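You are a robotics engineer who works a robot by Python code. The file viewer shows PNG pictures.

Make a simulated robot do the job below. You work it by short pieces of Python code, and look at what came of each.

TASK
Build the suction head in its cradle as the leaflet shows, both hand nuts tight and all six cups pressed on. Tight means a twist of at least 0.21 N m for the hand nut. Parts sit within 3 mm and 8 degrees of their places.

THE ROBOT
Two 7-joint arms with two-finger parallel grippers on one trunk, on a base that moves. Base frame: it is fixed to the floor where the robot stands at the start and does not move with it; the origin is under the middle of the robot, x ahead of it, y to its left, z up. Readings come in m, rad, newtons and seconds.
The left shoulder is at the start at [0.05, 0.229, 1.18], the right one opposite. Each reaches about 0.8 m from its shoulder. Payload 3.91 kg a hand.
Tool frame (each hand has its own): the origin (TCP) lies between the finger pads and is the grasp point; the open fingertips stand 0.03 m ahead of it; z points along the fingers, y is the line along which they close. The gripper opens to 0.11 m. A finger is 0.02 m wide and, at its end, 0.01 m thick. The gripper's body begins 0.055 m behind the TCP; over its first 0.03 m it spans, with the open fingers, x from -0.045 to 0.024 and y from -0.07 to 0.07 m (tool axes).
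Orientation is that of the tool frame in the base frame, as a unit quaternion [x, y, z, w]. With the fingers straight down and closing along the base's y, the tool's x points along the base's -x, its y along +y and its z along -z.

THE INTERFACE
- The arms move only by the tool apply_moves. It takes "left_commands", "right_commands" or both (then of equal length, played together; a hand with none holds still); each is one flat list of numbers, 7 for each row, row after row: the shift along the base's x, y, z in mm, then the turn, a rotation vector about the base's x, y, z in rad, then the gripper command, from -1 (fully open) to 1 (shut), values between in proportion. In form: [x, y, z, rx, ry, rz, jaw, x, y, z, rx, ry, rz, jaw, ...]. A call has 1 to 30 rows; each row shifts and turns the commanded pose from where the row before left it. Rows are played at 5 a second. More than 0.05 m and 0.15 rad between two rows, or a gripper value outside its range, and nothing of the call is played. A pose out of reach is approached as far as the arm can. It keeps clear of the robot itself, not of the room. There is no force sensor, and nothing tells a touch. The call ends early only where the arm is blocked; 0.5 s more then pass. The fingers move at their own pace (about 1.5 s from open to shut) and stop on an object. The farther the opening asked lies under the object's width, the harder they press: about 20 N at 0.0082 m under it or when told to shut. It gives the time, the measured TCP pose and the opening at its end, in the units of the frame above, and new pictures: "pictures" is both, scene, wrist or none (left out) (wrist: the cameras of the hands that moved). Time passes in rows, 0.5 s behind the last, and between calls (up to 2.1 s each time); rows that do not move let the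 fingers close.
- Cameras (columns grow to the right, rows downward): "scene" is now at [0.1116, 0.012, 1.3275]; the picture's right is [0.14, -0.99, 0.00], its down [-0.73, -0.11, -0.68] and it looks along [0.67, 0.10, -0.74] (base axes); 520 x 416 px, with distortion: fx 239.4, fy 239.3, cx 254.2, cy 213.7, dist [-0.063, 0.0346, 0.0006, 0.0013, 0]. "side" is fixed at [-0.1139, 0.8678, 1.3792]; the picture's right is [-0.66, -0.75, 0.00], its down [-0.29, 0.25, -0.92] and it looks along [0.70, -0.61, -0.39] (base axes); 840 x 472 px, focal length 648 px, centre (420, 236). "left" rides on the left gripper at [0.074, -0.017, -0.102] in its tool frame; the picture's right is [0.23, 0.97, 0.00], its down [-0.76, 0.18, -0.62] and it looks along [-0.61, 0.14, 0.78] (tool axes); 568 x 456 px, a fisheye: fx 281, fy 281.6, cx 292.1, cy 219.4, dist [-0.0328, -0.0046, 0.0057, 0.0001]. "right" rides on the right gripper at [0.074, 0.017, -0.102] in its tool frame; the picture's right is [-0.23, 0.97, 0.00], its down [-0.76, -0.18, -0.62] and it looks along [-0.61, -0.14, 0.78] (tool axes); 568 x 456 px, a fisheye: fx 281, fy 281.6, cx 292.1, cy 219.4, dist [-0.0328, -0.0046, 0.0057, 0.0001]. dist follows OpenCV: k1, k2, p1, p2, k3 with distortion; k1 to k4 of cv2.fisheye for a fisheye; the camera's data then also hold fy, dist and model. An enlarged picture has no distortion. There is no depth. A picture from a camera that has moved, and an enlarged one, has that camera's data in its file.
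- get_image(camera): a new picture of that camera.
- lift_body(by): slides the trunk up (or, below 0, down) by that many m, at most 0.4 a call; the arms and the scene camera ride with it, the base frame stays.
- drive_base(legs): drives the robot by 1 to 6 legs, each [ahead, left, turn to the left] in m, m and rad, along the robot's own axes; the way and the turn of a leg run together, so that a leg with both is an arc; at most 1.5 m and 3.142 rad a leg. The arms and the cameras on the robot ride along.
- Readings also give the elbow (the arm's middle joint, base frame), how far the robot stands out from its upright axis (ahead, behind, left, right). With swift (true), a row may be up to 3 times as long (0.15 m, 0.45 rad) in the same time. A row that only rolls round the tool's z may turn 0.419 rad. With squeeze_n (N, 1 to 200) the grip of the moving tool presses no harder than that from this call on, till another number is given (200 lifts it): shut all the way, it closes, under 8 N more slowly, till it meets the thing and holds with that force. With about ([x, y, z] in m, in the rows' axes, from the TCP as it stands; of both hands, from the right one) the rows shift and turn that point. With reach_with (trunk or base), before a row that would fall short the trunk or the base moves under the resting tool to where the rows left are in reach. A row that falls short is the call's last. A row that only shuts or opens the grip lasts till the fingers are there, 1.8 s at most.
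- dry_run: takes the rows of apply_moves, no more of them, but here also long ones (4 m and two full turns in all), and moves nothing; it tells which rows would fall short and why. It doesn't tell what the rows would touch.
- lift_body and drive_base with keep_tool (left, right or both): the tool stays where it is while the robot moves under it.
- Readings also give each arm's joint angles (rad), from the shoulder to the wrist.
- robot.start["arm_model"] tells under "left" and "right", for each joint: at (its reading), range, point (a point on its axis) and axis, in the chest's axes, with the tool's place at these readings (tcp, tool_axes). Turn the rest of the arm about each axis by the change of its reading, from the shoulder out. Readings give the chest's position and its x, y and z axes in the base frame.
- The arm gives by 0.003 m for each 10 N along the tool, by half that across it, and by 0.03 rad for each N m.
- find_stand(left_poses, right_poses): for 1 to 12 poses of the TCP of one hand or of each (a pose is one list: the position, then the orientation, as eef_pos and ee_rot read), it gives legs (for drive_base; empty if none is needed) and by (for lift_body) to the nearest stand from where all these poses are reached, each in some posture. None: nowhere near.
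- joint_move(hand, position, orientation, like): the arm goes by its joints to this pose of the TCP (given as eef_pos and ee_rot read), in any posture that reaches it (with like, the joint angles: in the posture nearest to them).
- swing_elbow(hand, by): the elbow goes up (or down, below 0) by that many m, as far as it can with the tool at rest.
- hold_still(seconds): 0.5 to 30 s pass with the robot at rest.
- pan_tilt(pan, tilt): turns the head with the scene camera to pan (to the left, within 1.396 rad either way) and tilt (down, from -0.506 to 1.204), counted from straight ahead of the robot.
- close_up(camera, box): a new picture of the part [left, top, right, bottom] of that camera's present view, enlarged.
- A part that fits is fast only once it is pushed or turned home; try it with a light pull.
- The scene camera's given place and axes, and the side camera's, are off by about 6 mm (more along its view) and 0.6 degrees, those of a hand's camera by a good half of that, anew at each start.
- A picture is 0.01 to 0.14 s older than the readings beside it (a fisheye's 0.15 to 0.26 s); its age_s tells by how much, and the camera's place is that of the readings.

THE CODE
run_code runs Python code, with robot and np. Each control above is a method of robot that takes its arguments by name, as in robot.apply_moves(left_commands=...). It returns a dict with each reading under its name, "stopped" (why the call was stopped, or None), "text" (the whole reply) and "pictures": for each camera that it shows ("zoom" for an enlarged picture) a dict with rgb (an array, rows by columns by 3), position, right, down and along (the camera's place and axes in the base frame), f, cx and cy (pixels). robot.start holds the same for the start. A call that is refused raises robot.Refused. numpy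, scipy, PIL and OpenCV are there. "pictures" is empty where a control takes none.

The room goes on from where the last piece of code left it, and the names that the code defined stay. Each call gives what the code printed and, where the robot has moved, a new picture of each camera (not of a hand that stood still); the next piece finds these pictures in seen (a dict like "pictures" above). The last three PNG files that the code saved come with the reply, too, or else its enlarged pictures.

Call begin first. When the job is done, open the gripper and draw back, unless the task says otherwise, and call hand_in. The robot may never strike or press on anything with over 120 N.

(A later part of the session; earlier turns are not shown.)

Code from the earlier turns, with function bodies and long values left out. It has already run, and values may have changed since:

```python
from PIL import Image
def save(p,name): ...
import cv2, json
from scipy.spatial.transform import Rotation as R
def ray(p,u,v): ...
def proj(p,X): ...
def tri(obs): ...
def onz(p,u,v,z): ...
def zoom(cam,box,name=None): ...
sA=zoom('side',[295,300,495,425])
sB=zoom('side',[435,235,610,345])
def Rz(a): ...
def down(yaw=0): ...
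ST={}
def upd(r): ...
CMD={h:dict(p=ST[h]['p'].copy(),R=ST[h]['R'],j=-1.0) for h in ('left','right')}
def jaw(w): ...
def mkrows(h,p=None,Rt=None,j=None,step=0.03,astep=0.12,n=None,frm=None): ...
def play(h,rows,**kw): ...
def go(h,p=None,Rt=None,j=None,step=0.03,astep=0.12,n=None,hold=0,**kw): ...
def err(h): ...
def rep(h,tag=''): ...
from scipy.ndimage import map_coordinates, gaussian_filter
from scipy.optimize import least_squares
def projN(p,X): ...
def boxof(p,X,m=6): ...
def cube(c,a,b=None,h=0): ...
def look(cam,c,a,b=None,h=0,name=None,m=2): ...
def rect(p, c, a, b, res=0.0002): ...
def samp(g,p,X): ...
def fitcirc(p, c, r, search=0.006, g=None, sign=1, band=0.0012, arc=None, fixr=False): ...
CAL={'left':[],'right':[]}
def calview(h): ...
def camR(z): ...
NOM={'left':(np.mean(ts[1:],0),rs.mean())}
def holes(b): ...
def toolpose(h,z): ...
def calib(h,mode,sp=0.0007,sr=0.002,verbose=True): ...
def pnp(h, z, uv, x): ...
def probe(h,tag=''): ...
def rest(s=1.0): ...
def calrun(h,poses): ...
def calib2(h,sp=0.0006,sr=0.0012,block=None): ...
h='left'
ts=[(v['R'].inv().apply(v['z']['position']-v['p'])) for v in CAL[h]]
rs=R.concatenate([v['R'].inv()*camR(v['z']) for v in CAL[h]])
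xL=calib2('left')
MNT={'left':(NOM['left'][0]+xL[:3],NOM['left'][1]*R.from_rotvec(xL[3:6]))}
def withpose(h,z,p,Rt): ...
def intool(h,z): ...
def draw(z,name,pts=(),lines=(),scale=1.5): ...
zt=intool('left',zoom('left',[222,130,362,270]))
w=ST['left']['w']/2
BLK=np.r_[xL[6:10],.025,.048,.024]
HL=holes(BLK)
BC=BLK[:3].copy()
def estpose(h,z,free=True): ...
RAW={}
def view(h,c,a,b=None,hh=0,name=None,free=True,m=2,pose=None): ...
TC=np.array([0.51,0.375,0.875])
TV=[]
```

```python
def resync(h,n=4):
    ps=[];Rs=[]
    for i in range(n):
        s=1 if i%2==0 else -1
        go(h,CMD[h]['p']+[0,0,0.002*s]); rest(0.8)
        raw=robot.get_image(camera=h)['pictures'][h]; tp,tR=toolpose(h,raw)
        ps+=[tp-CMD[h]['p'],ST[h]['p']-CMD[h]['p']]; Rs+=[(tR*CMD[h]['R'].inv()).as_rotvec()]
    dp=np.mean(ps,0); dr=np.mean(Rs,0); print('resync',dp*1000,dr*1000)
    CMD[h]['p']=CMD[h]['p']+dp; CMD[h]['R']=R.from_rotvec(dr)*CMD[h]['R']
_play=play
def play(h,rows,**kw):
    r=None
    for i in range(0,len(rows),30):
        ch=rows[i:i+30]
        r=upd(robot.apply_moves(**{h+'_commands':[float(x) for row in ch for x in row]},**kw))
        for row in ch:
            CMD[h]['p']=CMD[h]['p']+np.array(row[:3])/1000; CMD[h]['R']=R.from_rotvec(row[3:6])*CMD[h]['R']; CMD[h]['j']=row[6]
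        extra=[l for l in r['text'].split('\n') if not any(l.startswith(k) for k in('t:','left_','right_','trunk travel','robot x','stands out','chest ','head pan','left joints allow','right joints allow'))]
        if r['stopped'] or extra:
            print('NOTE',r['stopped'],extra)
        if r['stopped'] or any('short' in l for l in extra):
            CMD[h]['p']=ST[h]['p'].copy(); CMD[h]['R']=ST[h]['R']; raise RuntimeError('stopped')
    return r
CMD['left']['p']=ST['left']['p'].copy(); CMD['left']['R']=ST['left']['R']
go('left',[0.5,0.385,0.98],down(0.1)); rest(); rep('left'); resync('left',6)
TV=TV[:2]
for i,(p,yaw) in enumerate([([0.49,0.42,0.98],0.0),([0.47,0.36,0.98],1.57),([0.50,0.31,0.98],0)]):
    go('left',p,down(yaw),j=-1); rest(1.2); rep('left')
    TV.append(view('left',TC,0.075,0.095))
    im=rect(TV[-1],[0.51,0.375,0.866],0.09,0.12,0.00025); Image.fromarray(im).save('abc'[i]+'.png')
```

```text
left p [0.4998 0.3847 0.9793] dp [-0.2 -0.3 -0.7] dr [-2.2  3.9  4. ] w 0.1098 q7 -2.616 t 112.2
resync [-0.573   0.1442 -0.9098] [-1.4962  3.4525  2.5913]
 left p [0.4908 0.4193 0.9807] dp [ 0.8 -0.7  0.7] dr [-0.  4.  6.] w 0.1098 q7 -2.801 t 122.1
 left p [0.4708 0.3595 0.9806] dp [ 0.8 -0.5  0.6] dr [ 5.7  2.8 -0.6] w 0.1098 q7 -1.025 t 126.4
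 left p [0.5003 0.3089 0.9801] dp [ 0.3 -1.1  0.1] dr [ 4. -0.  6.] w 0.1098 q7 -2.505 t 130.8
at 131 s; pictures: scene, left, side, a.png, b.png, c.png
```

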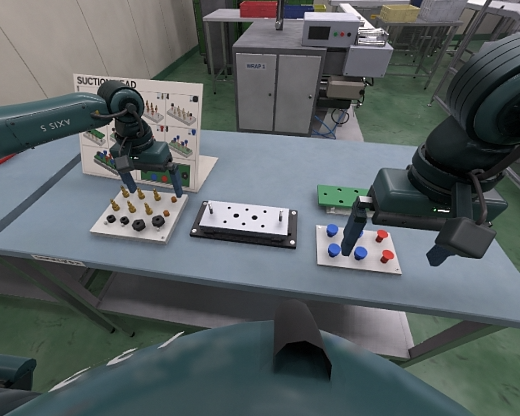

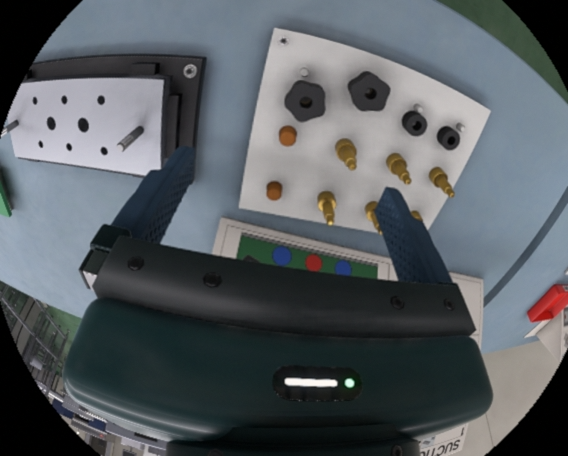

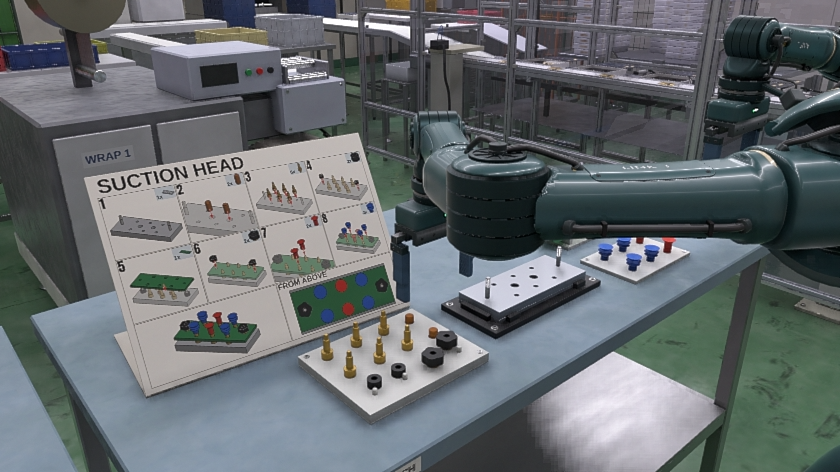

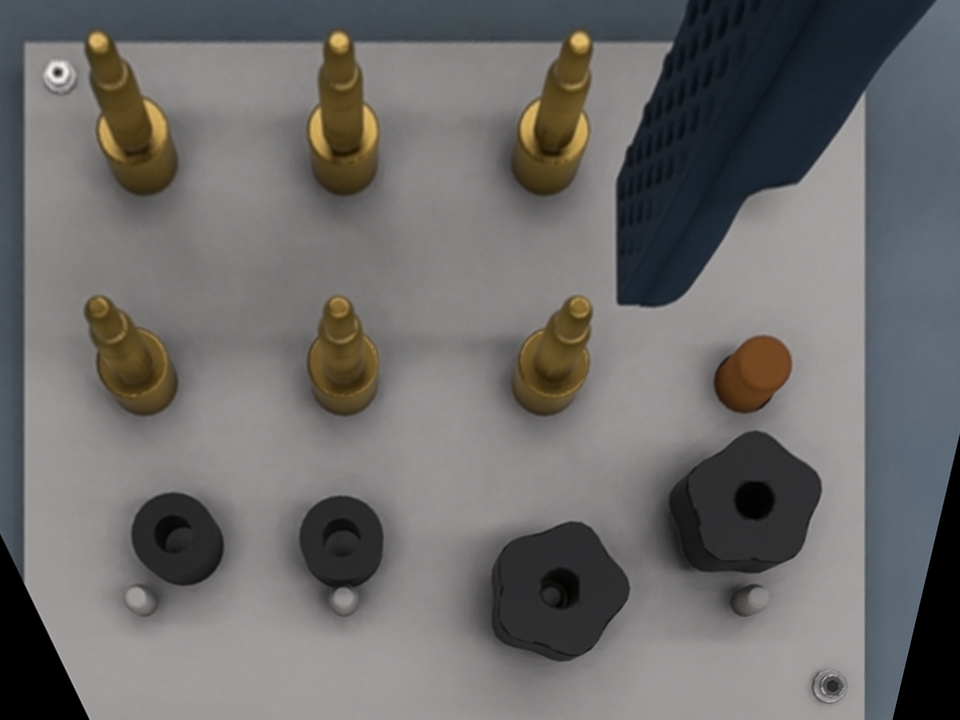

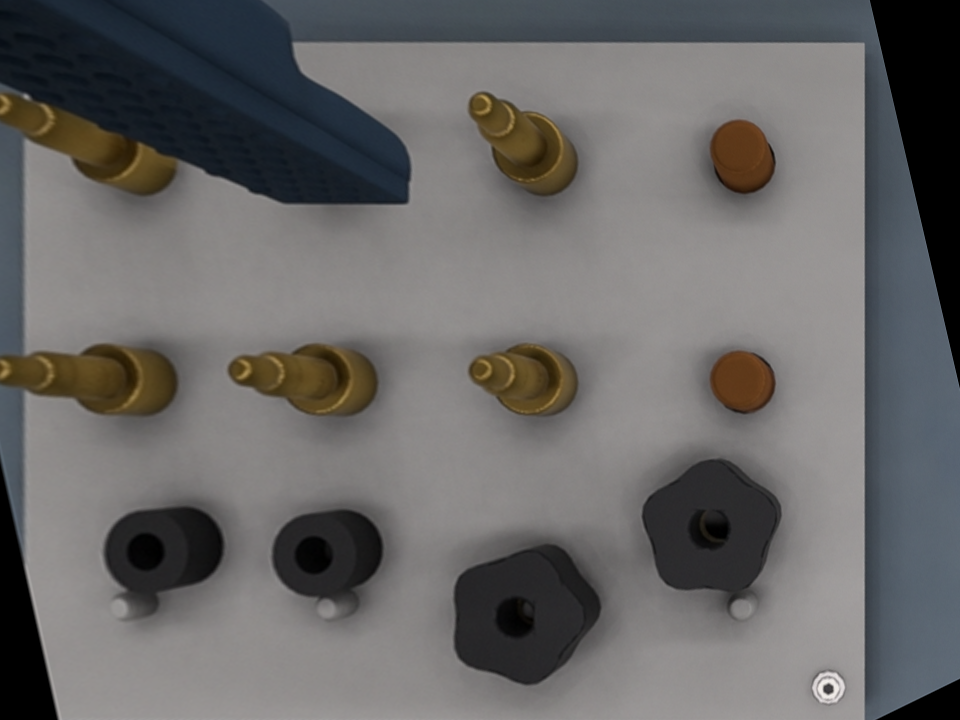

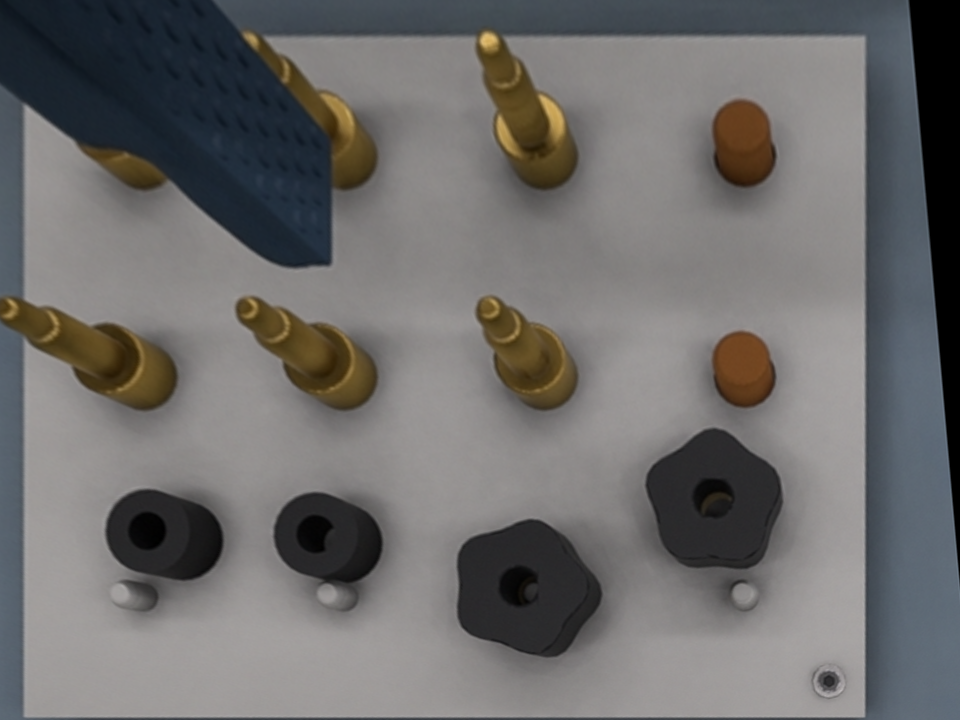

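```python
def rp(u,v): return np.array([0.6-v*0.00025,0.495-u*0.00025,0.866])
F={'stemNR':{0:(542,307),1:(459,346),2:(578,307),3:(481,370),4:(488,307)},
'stemNM':{0:(302,306),1:(218,346),2:(338,307),3:(240,370),4:(248,307)},
'stemFR':{0:(542,41),1:(459,81),2:(579,43),3:(481,104),4:(488,42)},
'filtN':{0:(755,359),1:(732,370),2:(764,362),3:(738,378),4:(741,358)},
'filtF':{0:(754,127),1:(732,139),3:(738,147),4:(742,126)},
'spR':{0:(330,532),1:(306,546),2:(341,536),3:(314,554),4:(316,533)},
'spL':{0:(162,529),1:(138,543),2:(173,533),3:(145,551),4:(146,530)},
'nutR':{0:(737,497),1:(699,517),2:(755,499),3:(709,527),4:(713,497)},
'nutL':{0:(543,584),1:(504,606),2:(560,588),3:(515,617),4:(519,586)},
'corner':{0:(865,37),1:(864,40),2:(865,42),3:(865,43),4:(866,36)},
'screw':{0:(829,681),1:(826,685),2:(831,686),3:(828,689),4:(828,681)}}
keys=list(F)
def res(x):
    out=[]
    for i,k in enumerate(keys):
        X=x[3*i:3*i+3]
        for v,uv in F[k].items():
            o=TV[v]['position']; d=rp(*uv)-o; d/=np.linalg.norm(d); e=X-(o+x[3*len(keys)+3*v:][:3]); out+=list((e-d*(e@d))/0.00015)
    return np.r_[out,x[3*len(keys):]/0.0006]
s=least_squares(res,np.r_[np.tile([0.5,0.37,0.87],len(keys)),np.zeros(15)],x_scale=1e-3)
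TP={k:s.x[3*i:3*i+3] for i,k in enumerate(keys)}
for k in keys: print(k,TP[k]*1000)
print(s.x[3*len(keys):].reshape(-1,3)*1000,s.cost)
z1=zoom('side',[368,305,438,345],'a.png'); z2=zoom('side',[400,325,480,375],'b.png'); z3=zoom('side',[312,330,412,395],'c.png')
```

```text
stemNR [505.0143 358.8667 904.0395]
stemNM [505.0123 408.5337 904.1778]
stemFR [559.8322 358.8043 904.1196]
filtN [505.0284 308.9419 877.978 ]
filtF [559.8133 308.9522 877.8591]
spR [463.6221 409.0104 878.7122]
spL [464.3057 448.6066 878.9098]
nutR [470.3585 314.5813 885.7243]
nutL [450.1416 358.8047 885.8444]
corner [589.4476 278.9    866.9589]
screw [429.0374 288.1991 868.413 ]
[[-0.6545 -0.1886  0.1152]
 [-0.0473  0.0074 -0.1067]
 [ 0.7027 -0.2714  0.1288]
 [ 0.554   0.1538  0.202 ]
 [-0.555   0.2988 -0.3392]] 21.535461470210805
at 131 s; pictures: a.png, b.png, c.png
```

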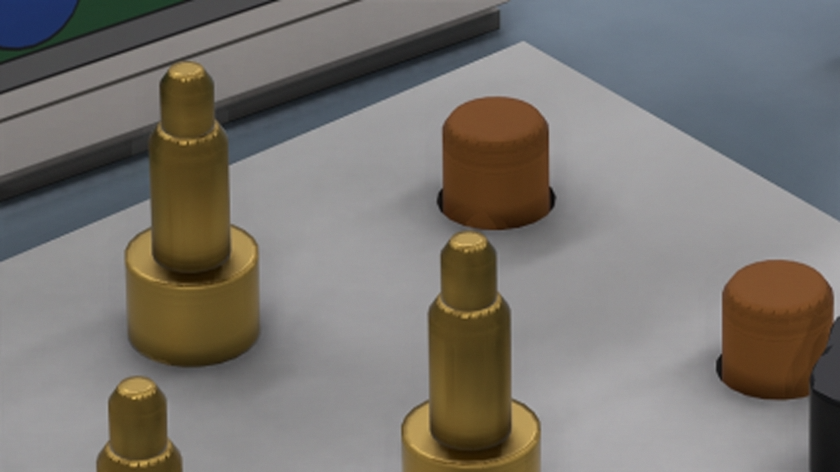

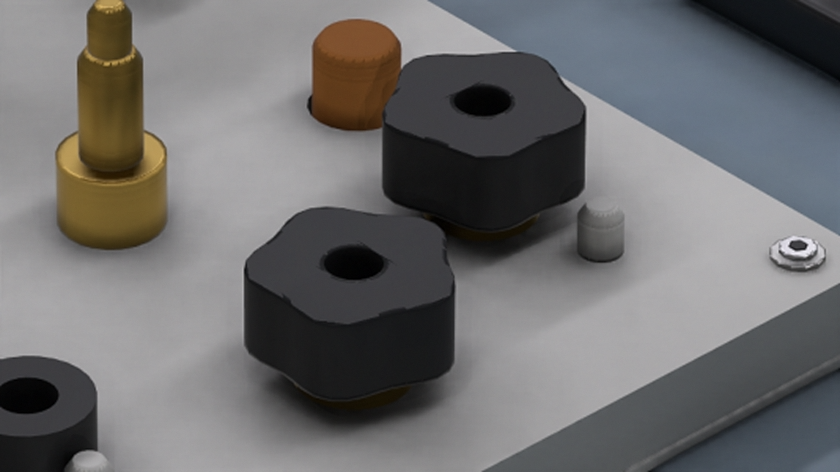

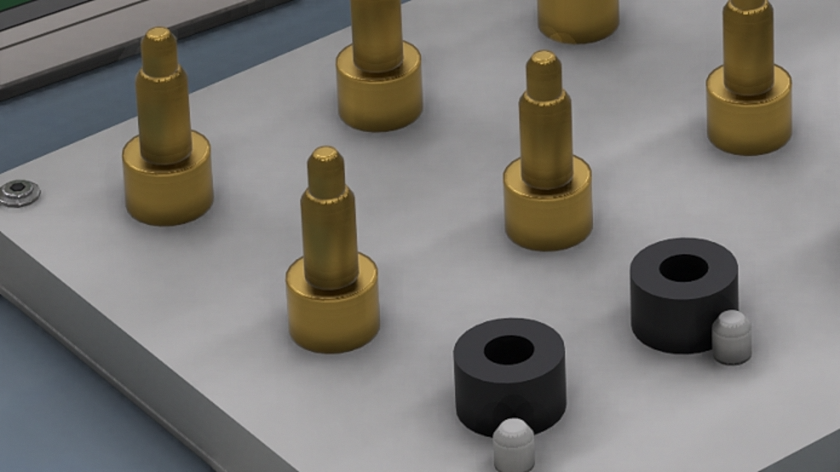

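```python
ZT=0.8668
def outline(z,prof,p,Rp,nring=90):
    # prof: list of (r,h) in part frame (z up); returns 3D part-frame contour points, 2D normals
    th=np.linspace(0,2*np.pi,nring,endpoint=False); U=np.stack([np.cos(th),np.sin(th),0*th],1); T=np.stack([-np.sin(th),np.cos(th),0*th],1)
    W=lambda X:Rp.apply(X)+p
    H,Wd=z['rgb'].shape[:2]; S=3; mask=np.zeros((H*S,Wd*S),np.uint8)
    rings=[U*r+[0,0,h] for r,h in prof]; P=[];Tn=[]
    cam=Rp.inv().apply(z['position']-p)
    for a in rings: P.append(a); Tn.append(T)
    for i in range(len(prof)-1):
        uv=(projN(z,W(np.r_[rings[i],rings[i+1]]))+0.5)*S-0.5
        cv2.fillConvexPoly(mask,cv2.convexHull(np.round(uv*16).astype(np.int32)),255,8,4)
        (r0,h0),(r1,h1)=prof[i],prof[i+1]
        if abs(h1-h0)<1e-6: continue
        k=(r1-r0)/(h1-h0); rho=np.hypot(*cam[:2]); cs=(r0+k*(cam[2]-h0))/rho
        if abs(cs)>=1: continue
        for s in(-1,1):
            a=np.arctan2(cam[1],cam[0])+s*np.arccos(cs); u=np.array([np.cos(a),np.sin(a),0])
            A=u*r0+[0,0,h0]; B=u*r1+[0,0,h1]; n=max(2,int(abs(h1-h0)/0.0005)); t=((np.arange(n)+.5)/n)[:,None]
            P.append(A+(B-A)*t); Tn.append(np.tile((B-A)/np.linalg.norm(B-A),(n,1)))
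    P=np.concatenate(P);Tn=np.concatenate(Tn); uv=projN(z,W(P)); t2=projN(z,W(P+Tn*1e-4))-uv
    t2/=np.linalg.norm(t2,axis=1)[:,None]+1e-12; N=np.stack([t2[:,1],-t2[:,0]],1)
    ms=lambda q:map_coordinates(mask,[(q[:,1]+.5)*S-.5,(q[:,0]+.5)*S-.5],order=0,mode='nearest')>0
    a=ms(uv+N*0.9);b=ms(uv-N*0.9); ok=(a!=b)&(uv[:,0]>8)&(uv[:,1]>8)&(uv[:,0]<Wd-8)&(uv[:,1]<H-8)
    N=np.where(a[:,None],-N,N)
    return P[ok],N[ok]
def score(z,kind):
    im=gaussian_filter(z['rgb'].astype(float),(0.8,0.8,0)); r,g,b=im[...,0],im[...,1],im[...,2]; s=r+g+b+25
    if kind in('orange','brass'): return np.clip((r-b)/s,-0.02,0.25)/0.25
    if kind=='red': return np.clip((r-g)/s,0,0.3)/0.3
    if kind=='blue': return np.clip((b-g)/s,0.06,0.3)/0.24
    if kind=='black': return -np.clip(s,0,330)/200
    if kind=='green': return np.clip((g-(r+b)/2)/s,0,0.15)/0.15
def fingermask(z,w,grow=0.0006):
    H,Wd=z['rgb'].shape[:2]; m=np.zeros((H,Wd),np.uint8)
    for s in(-1,1):
        for th,z0,z1,xw in[(0.0115,-0.055,0.03,0.01),(0.021,-0.055,0.008,0.0105)]:
            X=np.array([[a*(xw+grow),s*y,zz] for a in(-1,1) for y in(w/2-grow,w/2+th+grow) for zz in(z0,z1+grow)])
            cv2.fillConvexPoly(m,cv2.convexHull(np.round(projN(z,z['tR'].apply(X)+z['tp'])).astype(np.int32)),255)
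    return m
def fitrev(views,prof,p,Rp=None,kind='orange',sig=(.003,.003,.0003,1e-4,1e-4),keep=None,rng=(0.002,0.001,0.0005,0.0004),name=None,dr=1e-6,minedge=0.04):
    # views: list of z (may hold 'mask'); estimates shift (3), tilt (2), radius change
    Rp=Rp or R.identity(); p=np.array(p,float); x=np.zeros(6); SC=[score(z,kind) for z in views]; sg=np.r_[sig,dr]
    pose=lambda x:(p+x[:3],R.from_rotvec([x[3],x[4],0])*Rp)
    for rg in rng:
        data=[]
        for z,g in zip(views,SC):
            pp,RR=pose(x); P,N=outline(z,[(r+x[5],h) for r,h in prof],pp,RR); 
            if keep is not None: k=keep(P); P,N=P[k],N[k]
            uv=projN(z,RR.apply(P)+pp); pxm=z['f']/((pp-z['position'])@z['along'])
            if 'mask' in z:
                k=z['mask'][uv[:,1].astype(int),uv[:,0].astype(int)]==0; P,N,uv=P[k],N[k],uv[k]
            L=max(rg*pxm,2.5); t=np.arange(-L-3,L+3,0.1); Q=uv[:,None]+N[:,None]*t[None,:,None]
            v=map_coordinates(g,[Q[...,1],Q[...,0]],order=1,mode='nearest'); d=-gaussian_filter(v,(0,8),order=(0,1))*10
            d[:,:30]=0;d[:,-30:]=0; k=d.argmax(1); st=d.max(1); ok=(st>minedge)&(k>30)&(k<len(t)-31)
            E=uv+N*t[k][:,None]; Ur=P.copy();Ur[:,2]=0;Ur/=np.linalg.norm(Ur,axis=1)[:,None]+1e-9
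            data.append((z,(P-Ur*x[5])[ok],Ur[ok],N[ok],E[ok],pxm))
        def res(x):
            pp,RR=pose(x)
            return np.concatenate([((projN(z,RR.apply(P+Ur*x[5])+pp)-E)*N).sum(1)/pxm for z,P,Ur,N,E,pxm in data])
        for it in range(4):
            r0=res(x); sc=max(rg/5,0.00008); wt=1/np.sqrt(1+(r0/sc)**2)/0.0003
            J=np.stack([(res(x+np.eye(6)[i]*1e-6)-r0)/1e-6 for i in range(6)],1)
            x=x+np.linalg.lstsq(np.r_[J*wt[:,None],np.diag(1/sg)],np.r_[-r0*wt,-x/sg],rcond=None)[0]
    pp,RR=pose(x); r0=res(x)
    if name:
        ims=[]
        for z,P,Ur,N,E,pxm in data:
            sc=600/z['rgb'].shape[0]; im=cv2.resize(z['rgb'],None,fx=sc,fy=sc,interpolation=cv2.INTER_CUBIC)
            P2,_=outline(z,[(r+x[5],h) for r,h in prof],pp,RR)
            for u in projN(z,RR.apply(P2)+pp): cv2.circle(im,tuple(int(a) for a in np.round(((u+.5)*sc-.5)*16)),12,(0,255,0),-1,cv2.LINE_AA,4)
            for u in E: cv2.circle(im,tuple(int(a) for a in np.round(((u+.5)*sc-.5)*16)),10,(255,0,255),-1,cv2.LINE_AA,4)
            ims.append(im)
        Image.fromarray(np.concatenate(ims,1)).save(name)
    return pp,RR,dict(x=np.round(x*1000,2),n=len(r0),med=round(float(np.median(np.abs(r0)))*1000,3))
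PF_top=[(0.00675,-0.011),(0.00675,-0.0012),(0.0055,0)]
fp=TP['filtF']
go('left',[fp[0],fp[1],0.96],down(0),j=jaw(0.032)); go('left',[fp[0],fp[1],0.925],step=0.015); rest(1.2); rep('left')
z=view('left',fp-[0,0,.005],0.014,0.014,0.008); z['mask']=fingermask(z,ST['left']['w'])
print(fitrev([z],PF_top,fp,name='a.png',dr=0.001,keep=lambda P:P[:,2]>-0.0105))
```

```text
left p [0.5595 0.3092 0.9247] dp [-0.3  0.2 -0.3] dr [ 4. -4.  0.] w 0.0317 q7 -2.656 t 134.0
(array([0.5601, 0.3092, 0.8779]), Rotation.from_matrix(array([[ 1.,  0., -0.],
                            [ 0.,  1.,  0.],
                            [ 0., -0.,  1.]])), {'x': array([ 0.25,  0.23,  0.  , -0.  , -0.  ,  0.14]), 'n': 84, 'med': 0.042})
at 134 s; pictures: scene, left, side, a.png
```

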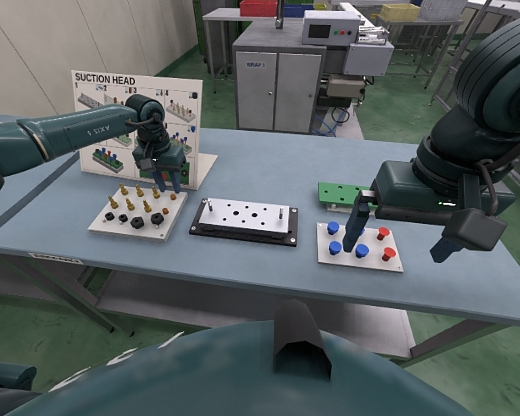

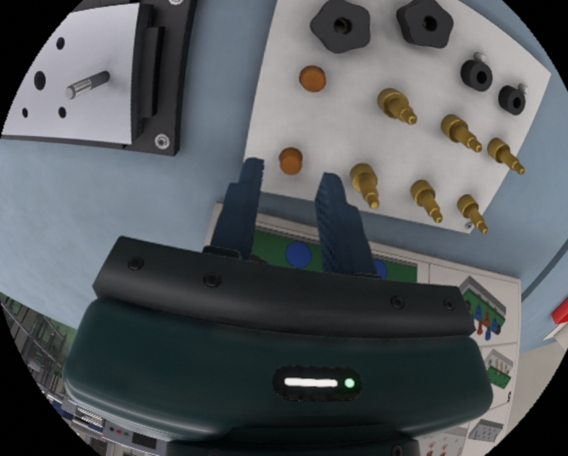

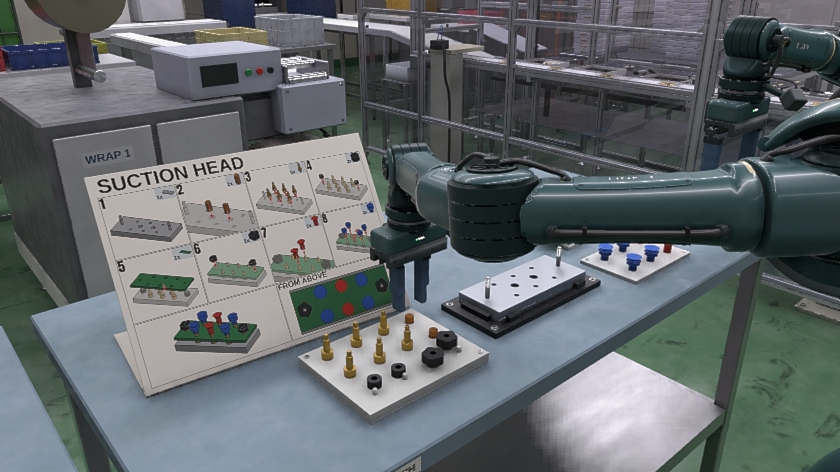

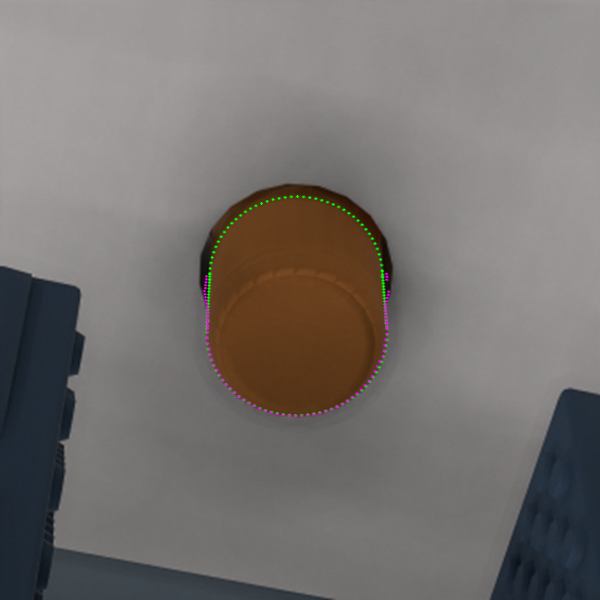

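```python
go('left',[0.5602,0.3091,0.8992],step=0.008); rest(1.0); rep('left')
z0=view('left',fp-[0,0,.005],0.016,0.02,0.01); z0['mask']=fingermask(z0,ST['left']['w'])
pp,RR,inf=fitrev([z0],PF_top,fp,name='a.png',dr=0.001,keep=lambda P:P[:,2]>-0.008); print(pp,inf,'in tool',z0['tR'].inv().apply(pp-z0['tp'])*1000)
go('left',j=1.0); rest(1.0); rep('left')
z1=view('left',fp-[0,0,.005],0.016,0.02,0.01,name='b.png')
go('left',CMD['left']['p']+[0,0,0.02],step=0.005); go('left',CMD['left']['p']+[0,0,0.04],step=0.02); rest(1.0); rep('left')
z2=view('left',ST['left']['p']-[0,0,.033],0.016,0.02,0.014,name='c.png')
```

```text
left p [0.5598 0.3094 0.9006] dp [-0.4  0.3  1.4] dr [ 4. -4.  0.] w 0.0317 q7 -2.667 t 136.2
[0.5605 0.3095 0.8779] {'x': array([ 0.68,  0.53,  0.01,  0.  , -0.  ,  0.23]), 'n': 78, 'med': 0.044} in tool [-0.1792  0.7088 21.9813]
 left p [0.5598 0.3094 0.9006] dp [-0.4  0.3  1.4] dr [ 4. -4.  0.] w 0.0127 q7 -2.667 t 138.0
 left p [0.5604 0.3089 0.9601] dp [ 0.2 -0.2  0.9] dr [ 2. -4.  0.] w 0.0127 q7 -2.653 t 141.3
at 141 s; pictures: scene, left, side, a.png, b.png, c.png
```

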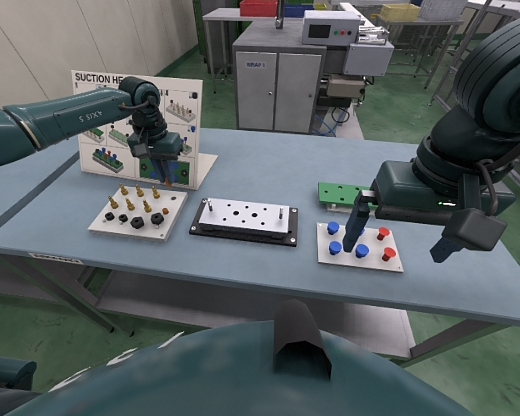

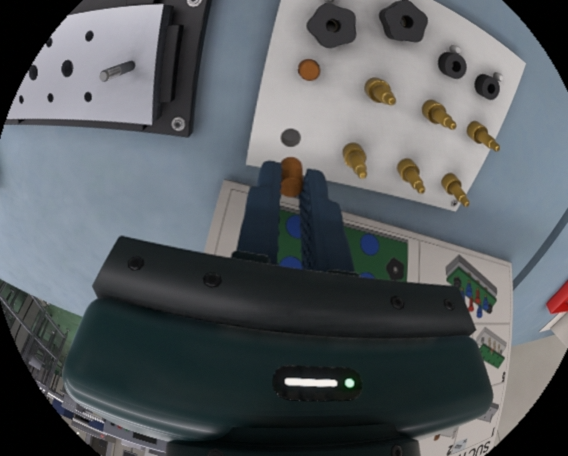

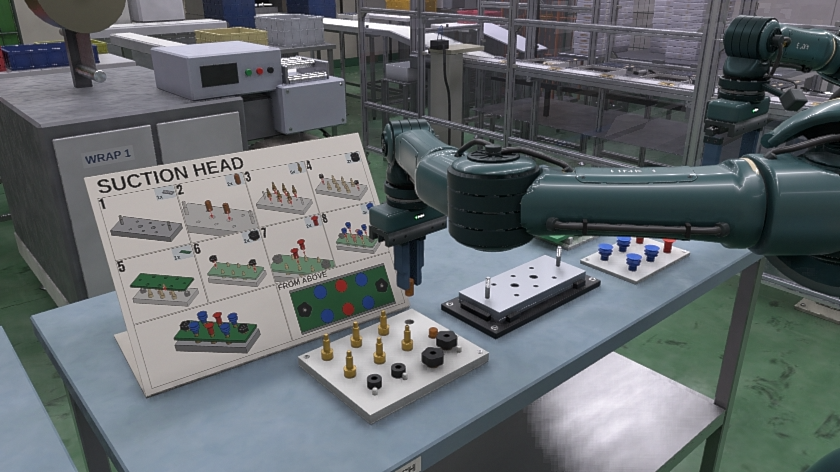

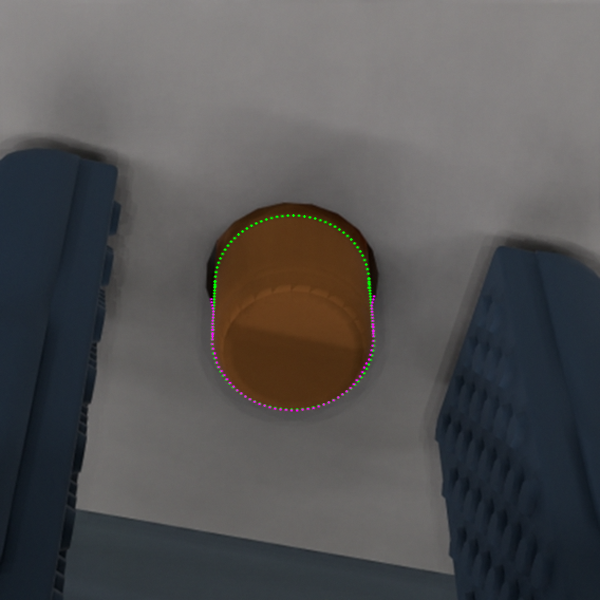

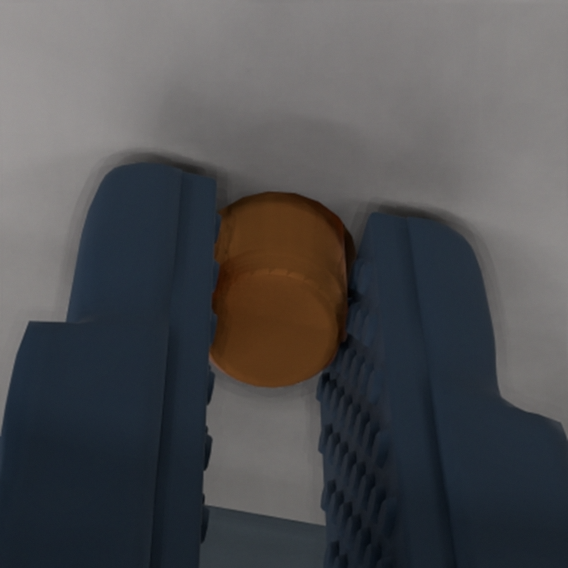

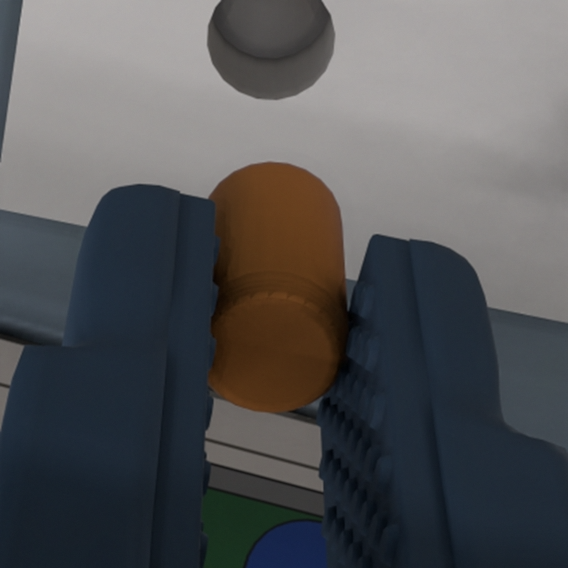

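```python
HR=[0.0075]*2+[0.0045]*6
# side camera registration
zs=zoom('side',[480,262,562,308])
ap=np.array([onz(zs,*projN(zs,onz(sB,u,v,0.885)),0.885) for u,v in [(387,215),(467,179),(297,212),(380,176),(458,141),(395,258),(478,219),(556,183)]])
fs=[fitcirc(zs,a,r_,0.0015) for a,r_ in zip(ap,HR)]; print([(round(f[1]*1000,2),round(f[2]*1000,2)) for f in fs])
obs=[(zs,projN(zs,f[0]),H,0.5) for f,H in zip(fs,HL)]
obs+=[(sA,np.array(uv,float),TP[k],2.0) for k,uv in dict(filtF=(475,61),filtN=(564,112),nutR=(615,134),nutL=(563,199),spR=(432,252),spL=(342,295),stemNR=(466,97),stemNM=(360,143),stemFR=(376,42)).items()]
def fixcam(z,x):
    M=(camR(z)*R.from_rotvec(x[3:])).as_matrix(); q=dict(z); q.update(position=z['position']+x[:3],right=M[:,0],down=M[:,1],along=M[:,2]); return q
s=least_squares(lambda x:np.r_[np.concatenate([(projN(fixcam(z,x),X)-uv)/sg for z,uv,X,sg in obs]),x[:3]/0.01,x[3:]/0.012],np.zeros(6),x_scale=1e-3)
XS=s.x; print(XS*1000,np.round(s.fun,1))
sd0=fixcam(robot.start['pictures']['side'],XS)
def sview(c,a,hh,name=None):
    b=boxof(sd0,cube(c,a,a,hh),1); return fixcam(zoom('side',b,name),XS)
def locate(h,z,pts,rads,ws=None,search=0.0025,tol=0.00035,prior=(0.0008,0.0015),verbose=False,sign=1):
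    # refine tool pose from known horizontal circles
    m=fingermask(z,ST[h]['w'],0.001); g=gaussian_filter(z['rgb'].astype(float).mean(-1),0.8); ob=[]
    th=np.linspace(0,2*np.pi,24); U=np.stack([np.cos(th),np.sin(th),0*th],1); Hh,Wd=g.shape
    for X,r_ in zip(pts,rads):
        uv=projN(z,X+U*(r_+0.001))
        if uv.min()<3 or uv[:,0].max()>Wd-3 or uv[:,1].max()>Hh-3: continue
        if m[uv[:,1].astype(int),uv[:,0].astype(int)].mean()>60: continue
        c,rr,e=fitcirc(z,X,r_,search,g,sign=sign)
        if verbose: print('   ',np.round((c-X)*1000,2),round(rr*1000,2),round(e*1000,3))
        if abs(rr-r_)<tol and e<0.00008: ob.append((X,projN(z,c)))
    if not ob: print('no landmarks'); return z,0
    X=np.array([o[0] for o in ob]); uv=np.array([o[1] for o in ob]); pxm=z['f']/0.15
    mk=lambda d:withpose(h,z,z['tp']+d[:3],R.from_rotvec(d[3:])*z['tR'])
    s=least_squares(lambda d:np.r_[(projN(mk(d),X)-uv).ravel()/pxm/0.00004,d[:3]/prior[0],d[3:]/prior[1]],np.zeros(6),x_scale=1e-3,loss='soft_l1',f_scale=2)
    if verbose: print('locate n',len(ob),'d',np.round(s.x*1000,2),'res',np.round(np.abs(s.fun[:-6]).max(),2))
    return mk(s.x),len(ob)
go('left',[0.53,0.25,0.975]); go('left',[HL[0][0],HL[0][1],0.975]); go('left',[HL[0][0],HL[0][1],0.935],step=0.015); rest(1.2); rep('left')
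z=view('left',BC+[-0.005,0.012,0],0.035,0.045,0.0,name='a.png'); z,n=locate('left',z,HL,HR,verbose=True); print(z['tp'])
pose=(z['tp'],z['tR'])
zp=view('left',z['tp']-[0,0,.035],0.012,0.012,0.016,pose=pose); zp['mask']=fingermask(zp,ST['left']['w'])
zs=sview(z['tp']-[0,0,.04],0.02,0.02,'b.png'); zs.update(tp=pose[0],tR=pose[1]); zs['mask']=fingermask(zs,ST['left']['w'])
for L in (0.021,0.022,0.023,0.024,0.025):
    PF=[(0.0057,-L),(0.0069,-L+0.0012),(0.0069,-0.0012),(0.0057,0)]
    pp,RR,inf=fitrev([zp,zs],PF,z['tp']-[0,0,0.022],sig=(.003,.003,.002,.02,.02),dr=0.0005,name='c.png' if L==0.023 else None); print(L,z['tR'].inv().apply(pp-z['tp'])*1000,inf)
```

```text
[(np.float64(7.64), np.float64(0.04)), (np.float64(7.65), np.float64(0.04)), (np.float64(4.54), np.float64(0.04)), (np.float64(4.53), np.float64(0.04)), (np.float64(4.54), np.float64(0.01)), (np.float64(4.55), np.float64(0.0)), (np.float64(4.54), np.float64(0.03)), (np.float64(4.55), np.float64(0.04))]
[ 3.8565 -3.75   -2.8934 -2.175  -5.054   2.9698] [-0.1  0.2 -0.  -0.1 -0.3  0.4 -0.1  0.   0.2 -0.3 -0.2  0.4  0.   0.1  0.3 -0.4 -0.2 -1.4  0.4 -0.6  0.   0.   0.4 -0.2  0.4 -0.1  0.2 -0.5 -0.1 -0.3  0.3
 -0.2 -0.  -0.1  0.4 -0.4 -0.3 -0.2 -0.4  0.2]
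 left p [0.5153 0.1173 0.9341] dp [ 0.2 -0.8 -0.9] dr [ 4.  2. -2.] w 0.0127 q7 -2.157 t 145.9
    [0.3  0.03 0.  ] 7.58 0.038
    [0.26 0.06 0.  ] 7.59 0.034
    [0.34 0.03 0.  ] 4.53 0.004
    [0.3  0.08 0.  ] 4.53 0.003
locate n 4 d [-0.35 -0.04  0.11 -0.12  0.04  0.73] res 0.25
[0.515  0.1174 0.935 ]
0.021 [-0.0924 -0.0095 22.2744] {'x': array([ 0.07,  0.06, -0.27, -1.2 ,  1.18,  0.33]), 'n': 65, 'med': 0.028}
0.022 [ 0.5824  0.0742 23.6213] {'x': array([-0.61,  0.14, -1.62,  5.73,  5.9 , -0.11]), 'n': 160, 'med': 0.034}
0.023 [ 0.5744  0.0707 22.6233] {'x': array([-0.6 ,  0.14, -0.62,  5.78,  6.07, -0.11]), 'n': 160, 'med': 0.033}
0.024 [ 0.459   0.0479 21.6157] {'x': array([-0.49,  0.11,  0.39,  5.94, 10.65, -0.09]), 'n': 173, 'med': 0.042}
0.025 [ 0.5406  0.0292 20.6277] {'x': array([-0.57,  0.09,  1.37,  7.43,  7.12, -0.11]), 'n': 174, 'med': 0.032}
at 146 s; pictures: scene, left, side, a.png, b.png, c.png
```

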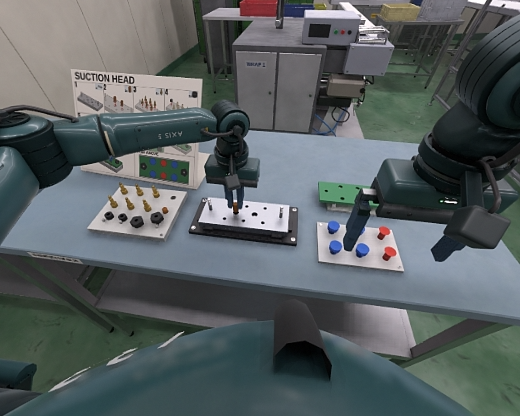

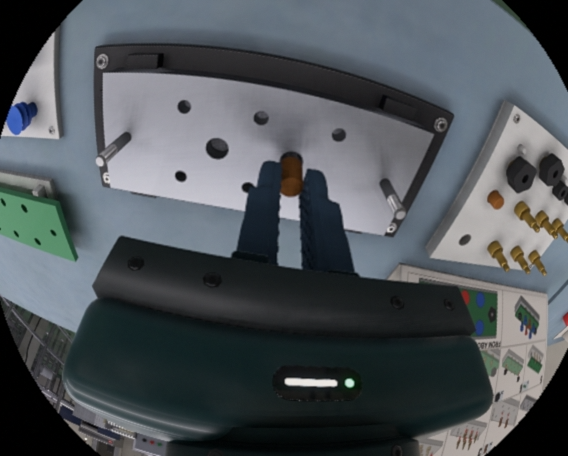

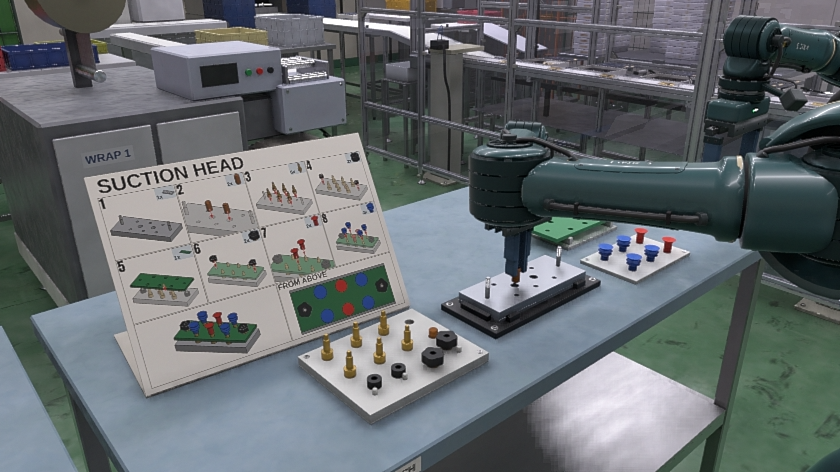

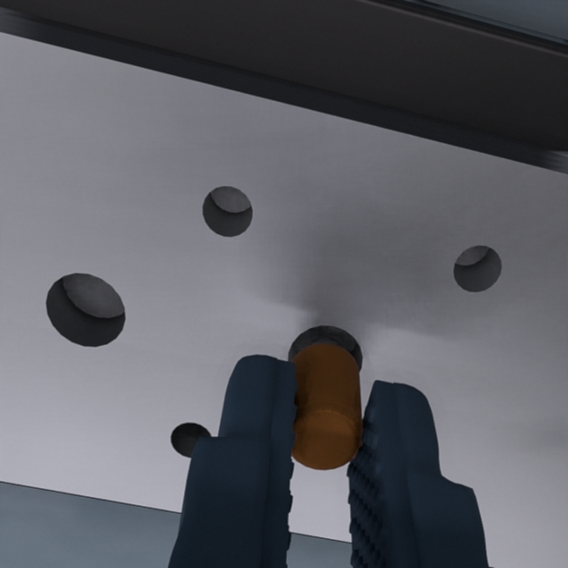

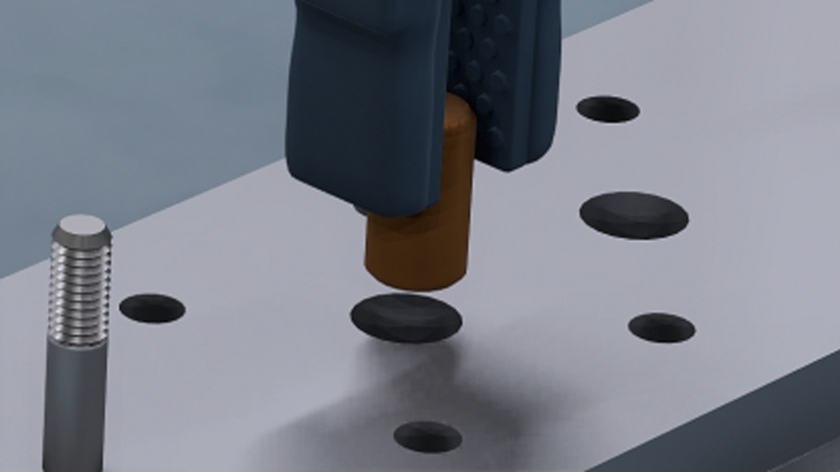

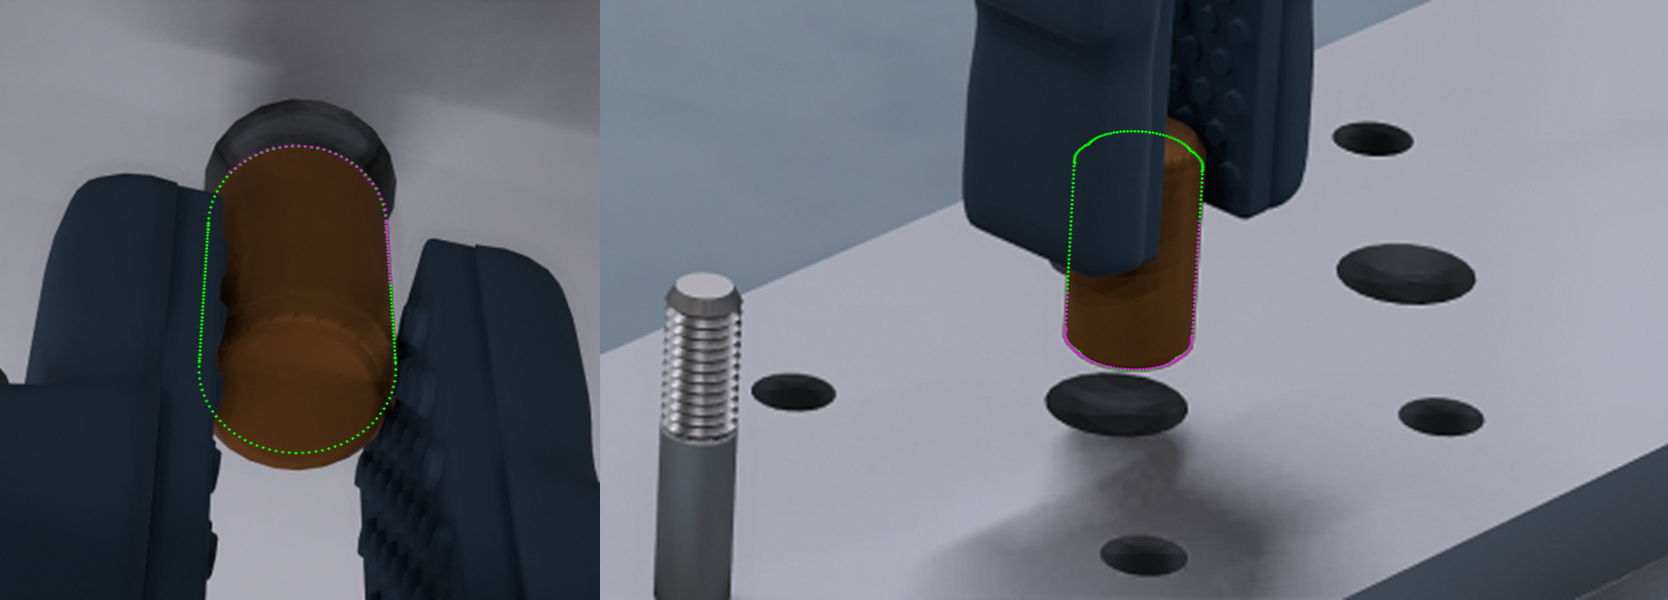

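```python
PF=[(0.0056,-0.025),(0.0068,-0.0238),(0.0068,-0.0012),(0.0056,0)]
LM=dict(pts=HL,rads=HR)
def where(h,name=None,verbose=False,free=True):
    c=np.array([BC[0]-0.003,np.clip(CMD[h]['p'][1],BC[1]-0.02,BC[1]+0.02),LM['pts'][0][2]])
    z=view(h,c,0.034,0.05,0.0,name=name,free=free); z,n=locate(h,z,LM['pts'],LM['rads'],verbose=verbose); return z,n
def partfit(h,z,prof,loc,kind,a=0.012,hh=0.016,mid=-0.012,name='c.png',side=True,keep=None,sig=(.002,.002,.001,.02,.02),Rl=None,dr=0.0001):
    pose=(z['tp'],z['tR']); p0=z['tp']+z['tR'].apply(loc)
    zp=view(h,p0+[0,0,mid],a,a,hh,pose=pose); zp['mask']=fingermask(zp,ST[h]['w']); vs=[zp]
    if side:
        zs=sview(p0+[0,0,mid-0.004],a+0.004,hh+0.004); zs.update(tp=pose[0],tR=pose[1]); zs['mask']=fingermask(zs,ST[h]['w']); vs.append(zs)
    pp,RR,inf=fitrev(vs,prof,p0,Rp=None if Rl is None else z['tR']*Rl,kind=kind,sig=sig,dr=dr,name=name,keep=keep)
    return pp,RR,z['tR'].inv().apply(pp-z['tp']),inf
loc=np.array([0.0005,0,0.0206]); tgt=HL[0]
for it in range(3):
    z,n=where('left'); pp,RR,loc,inf=partfit('left',z,PF,loc,'orange'); bot=pp+RR.apply([0,0,-0.025]); e=bot-tgt
    print(n,'e',e*1000,'loc',loc*1000,'tilt',RR.as_rotvec()*1000,inf['n'],inf['med'])
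    if np.linalg.norm(e[:2])<0.00015 and it>0: break
    go('left',CMD['left']['p']-[e[0],e[1],e[2]-0.003]); rest(1.0)
def descend(h,dzs,base=None,step=0.002):
    for dz in dzs:
        go(h,CMD[h]['p']-[0,0,dz],step=step); rest(0.8); z,n=where(h,free=False)
        d=(z['tp']-CMD[h]['p'])*1000; print(' cmd z',round(CMD[h]['p'][2],4),'lag',np.round(d,2),'n',n,'read',np.round(err(h)[0],1),'w',ST[h]['w'])
        if base is not None and d[2]-base>1.2: print(' contact'); return False
    return True
b=(z['tp']-CMD['left']['p'])[2]*1000; print('base',(z['tp']-CMD['left']['p'])*1000)
descend('left',[0.006,0.005,0.004],b)
zs=sview(HL[0]+[0,0,.008],0.025,0.02,'b.png')
```

```text
4 e [-0.8304 -0.469   7.1929] loc [ 0.5883  0.0028 20.6226] tilt [7.1822 4.3926 0.    ] 174 0.035
3 e [-0.056  -0.1046  2.6557] loc [ 0.5312 -0.0222 20.6973] tilt [9.2922 7.3628 0.    ] 174 0.035
base [-0.1461 -0.8439 -0.3675]
 cmd z 0.9248 lag [ 0.01 -0.64 -0.3 ] n 3 read [ 1.3  0.1 -0.7] w 0.0127
 cmd z 0.9198 lag [-0.02 -0.69 -0.11] n 3 read [0.5 0.4 0.2] w 0.0127
 cmd z 0.9158 lag [ 0.04 -0.64  0.68] n 3 read [0.7 0.2 1.2] w 0.0127
at 153 s; pictures: scene, left, side, c.png, b.png
```

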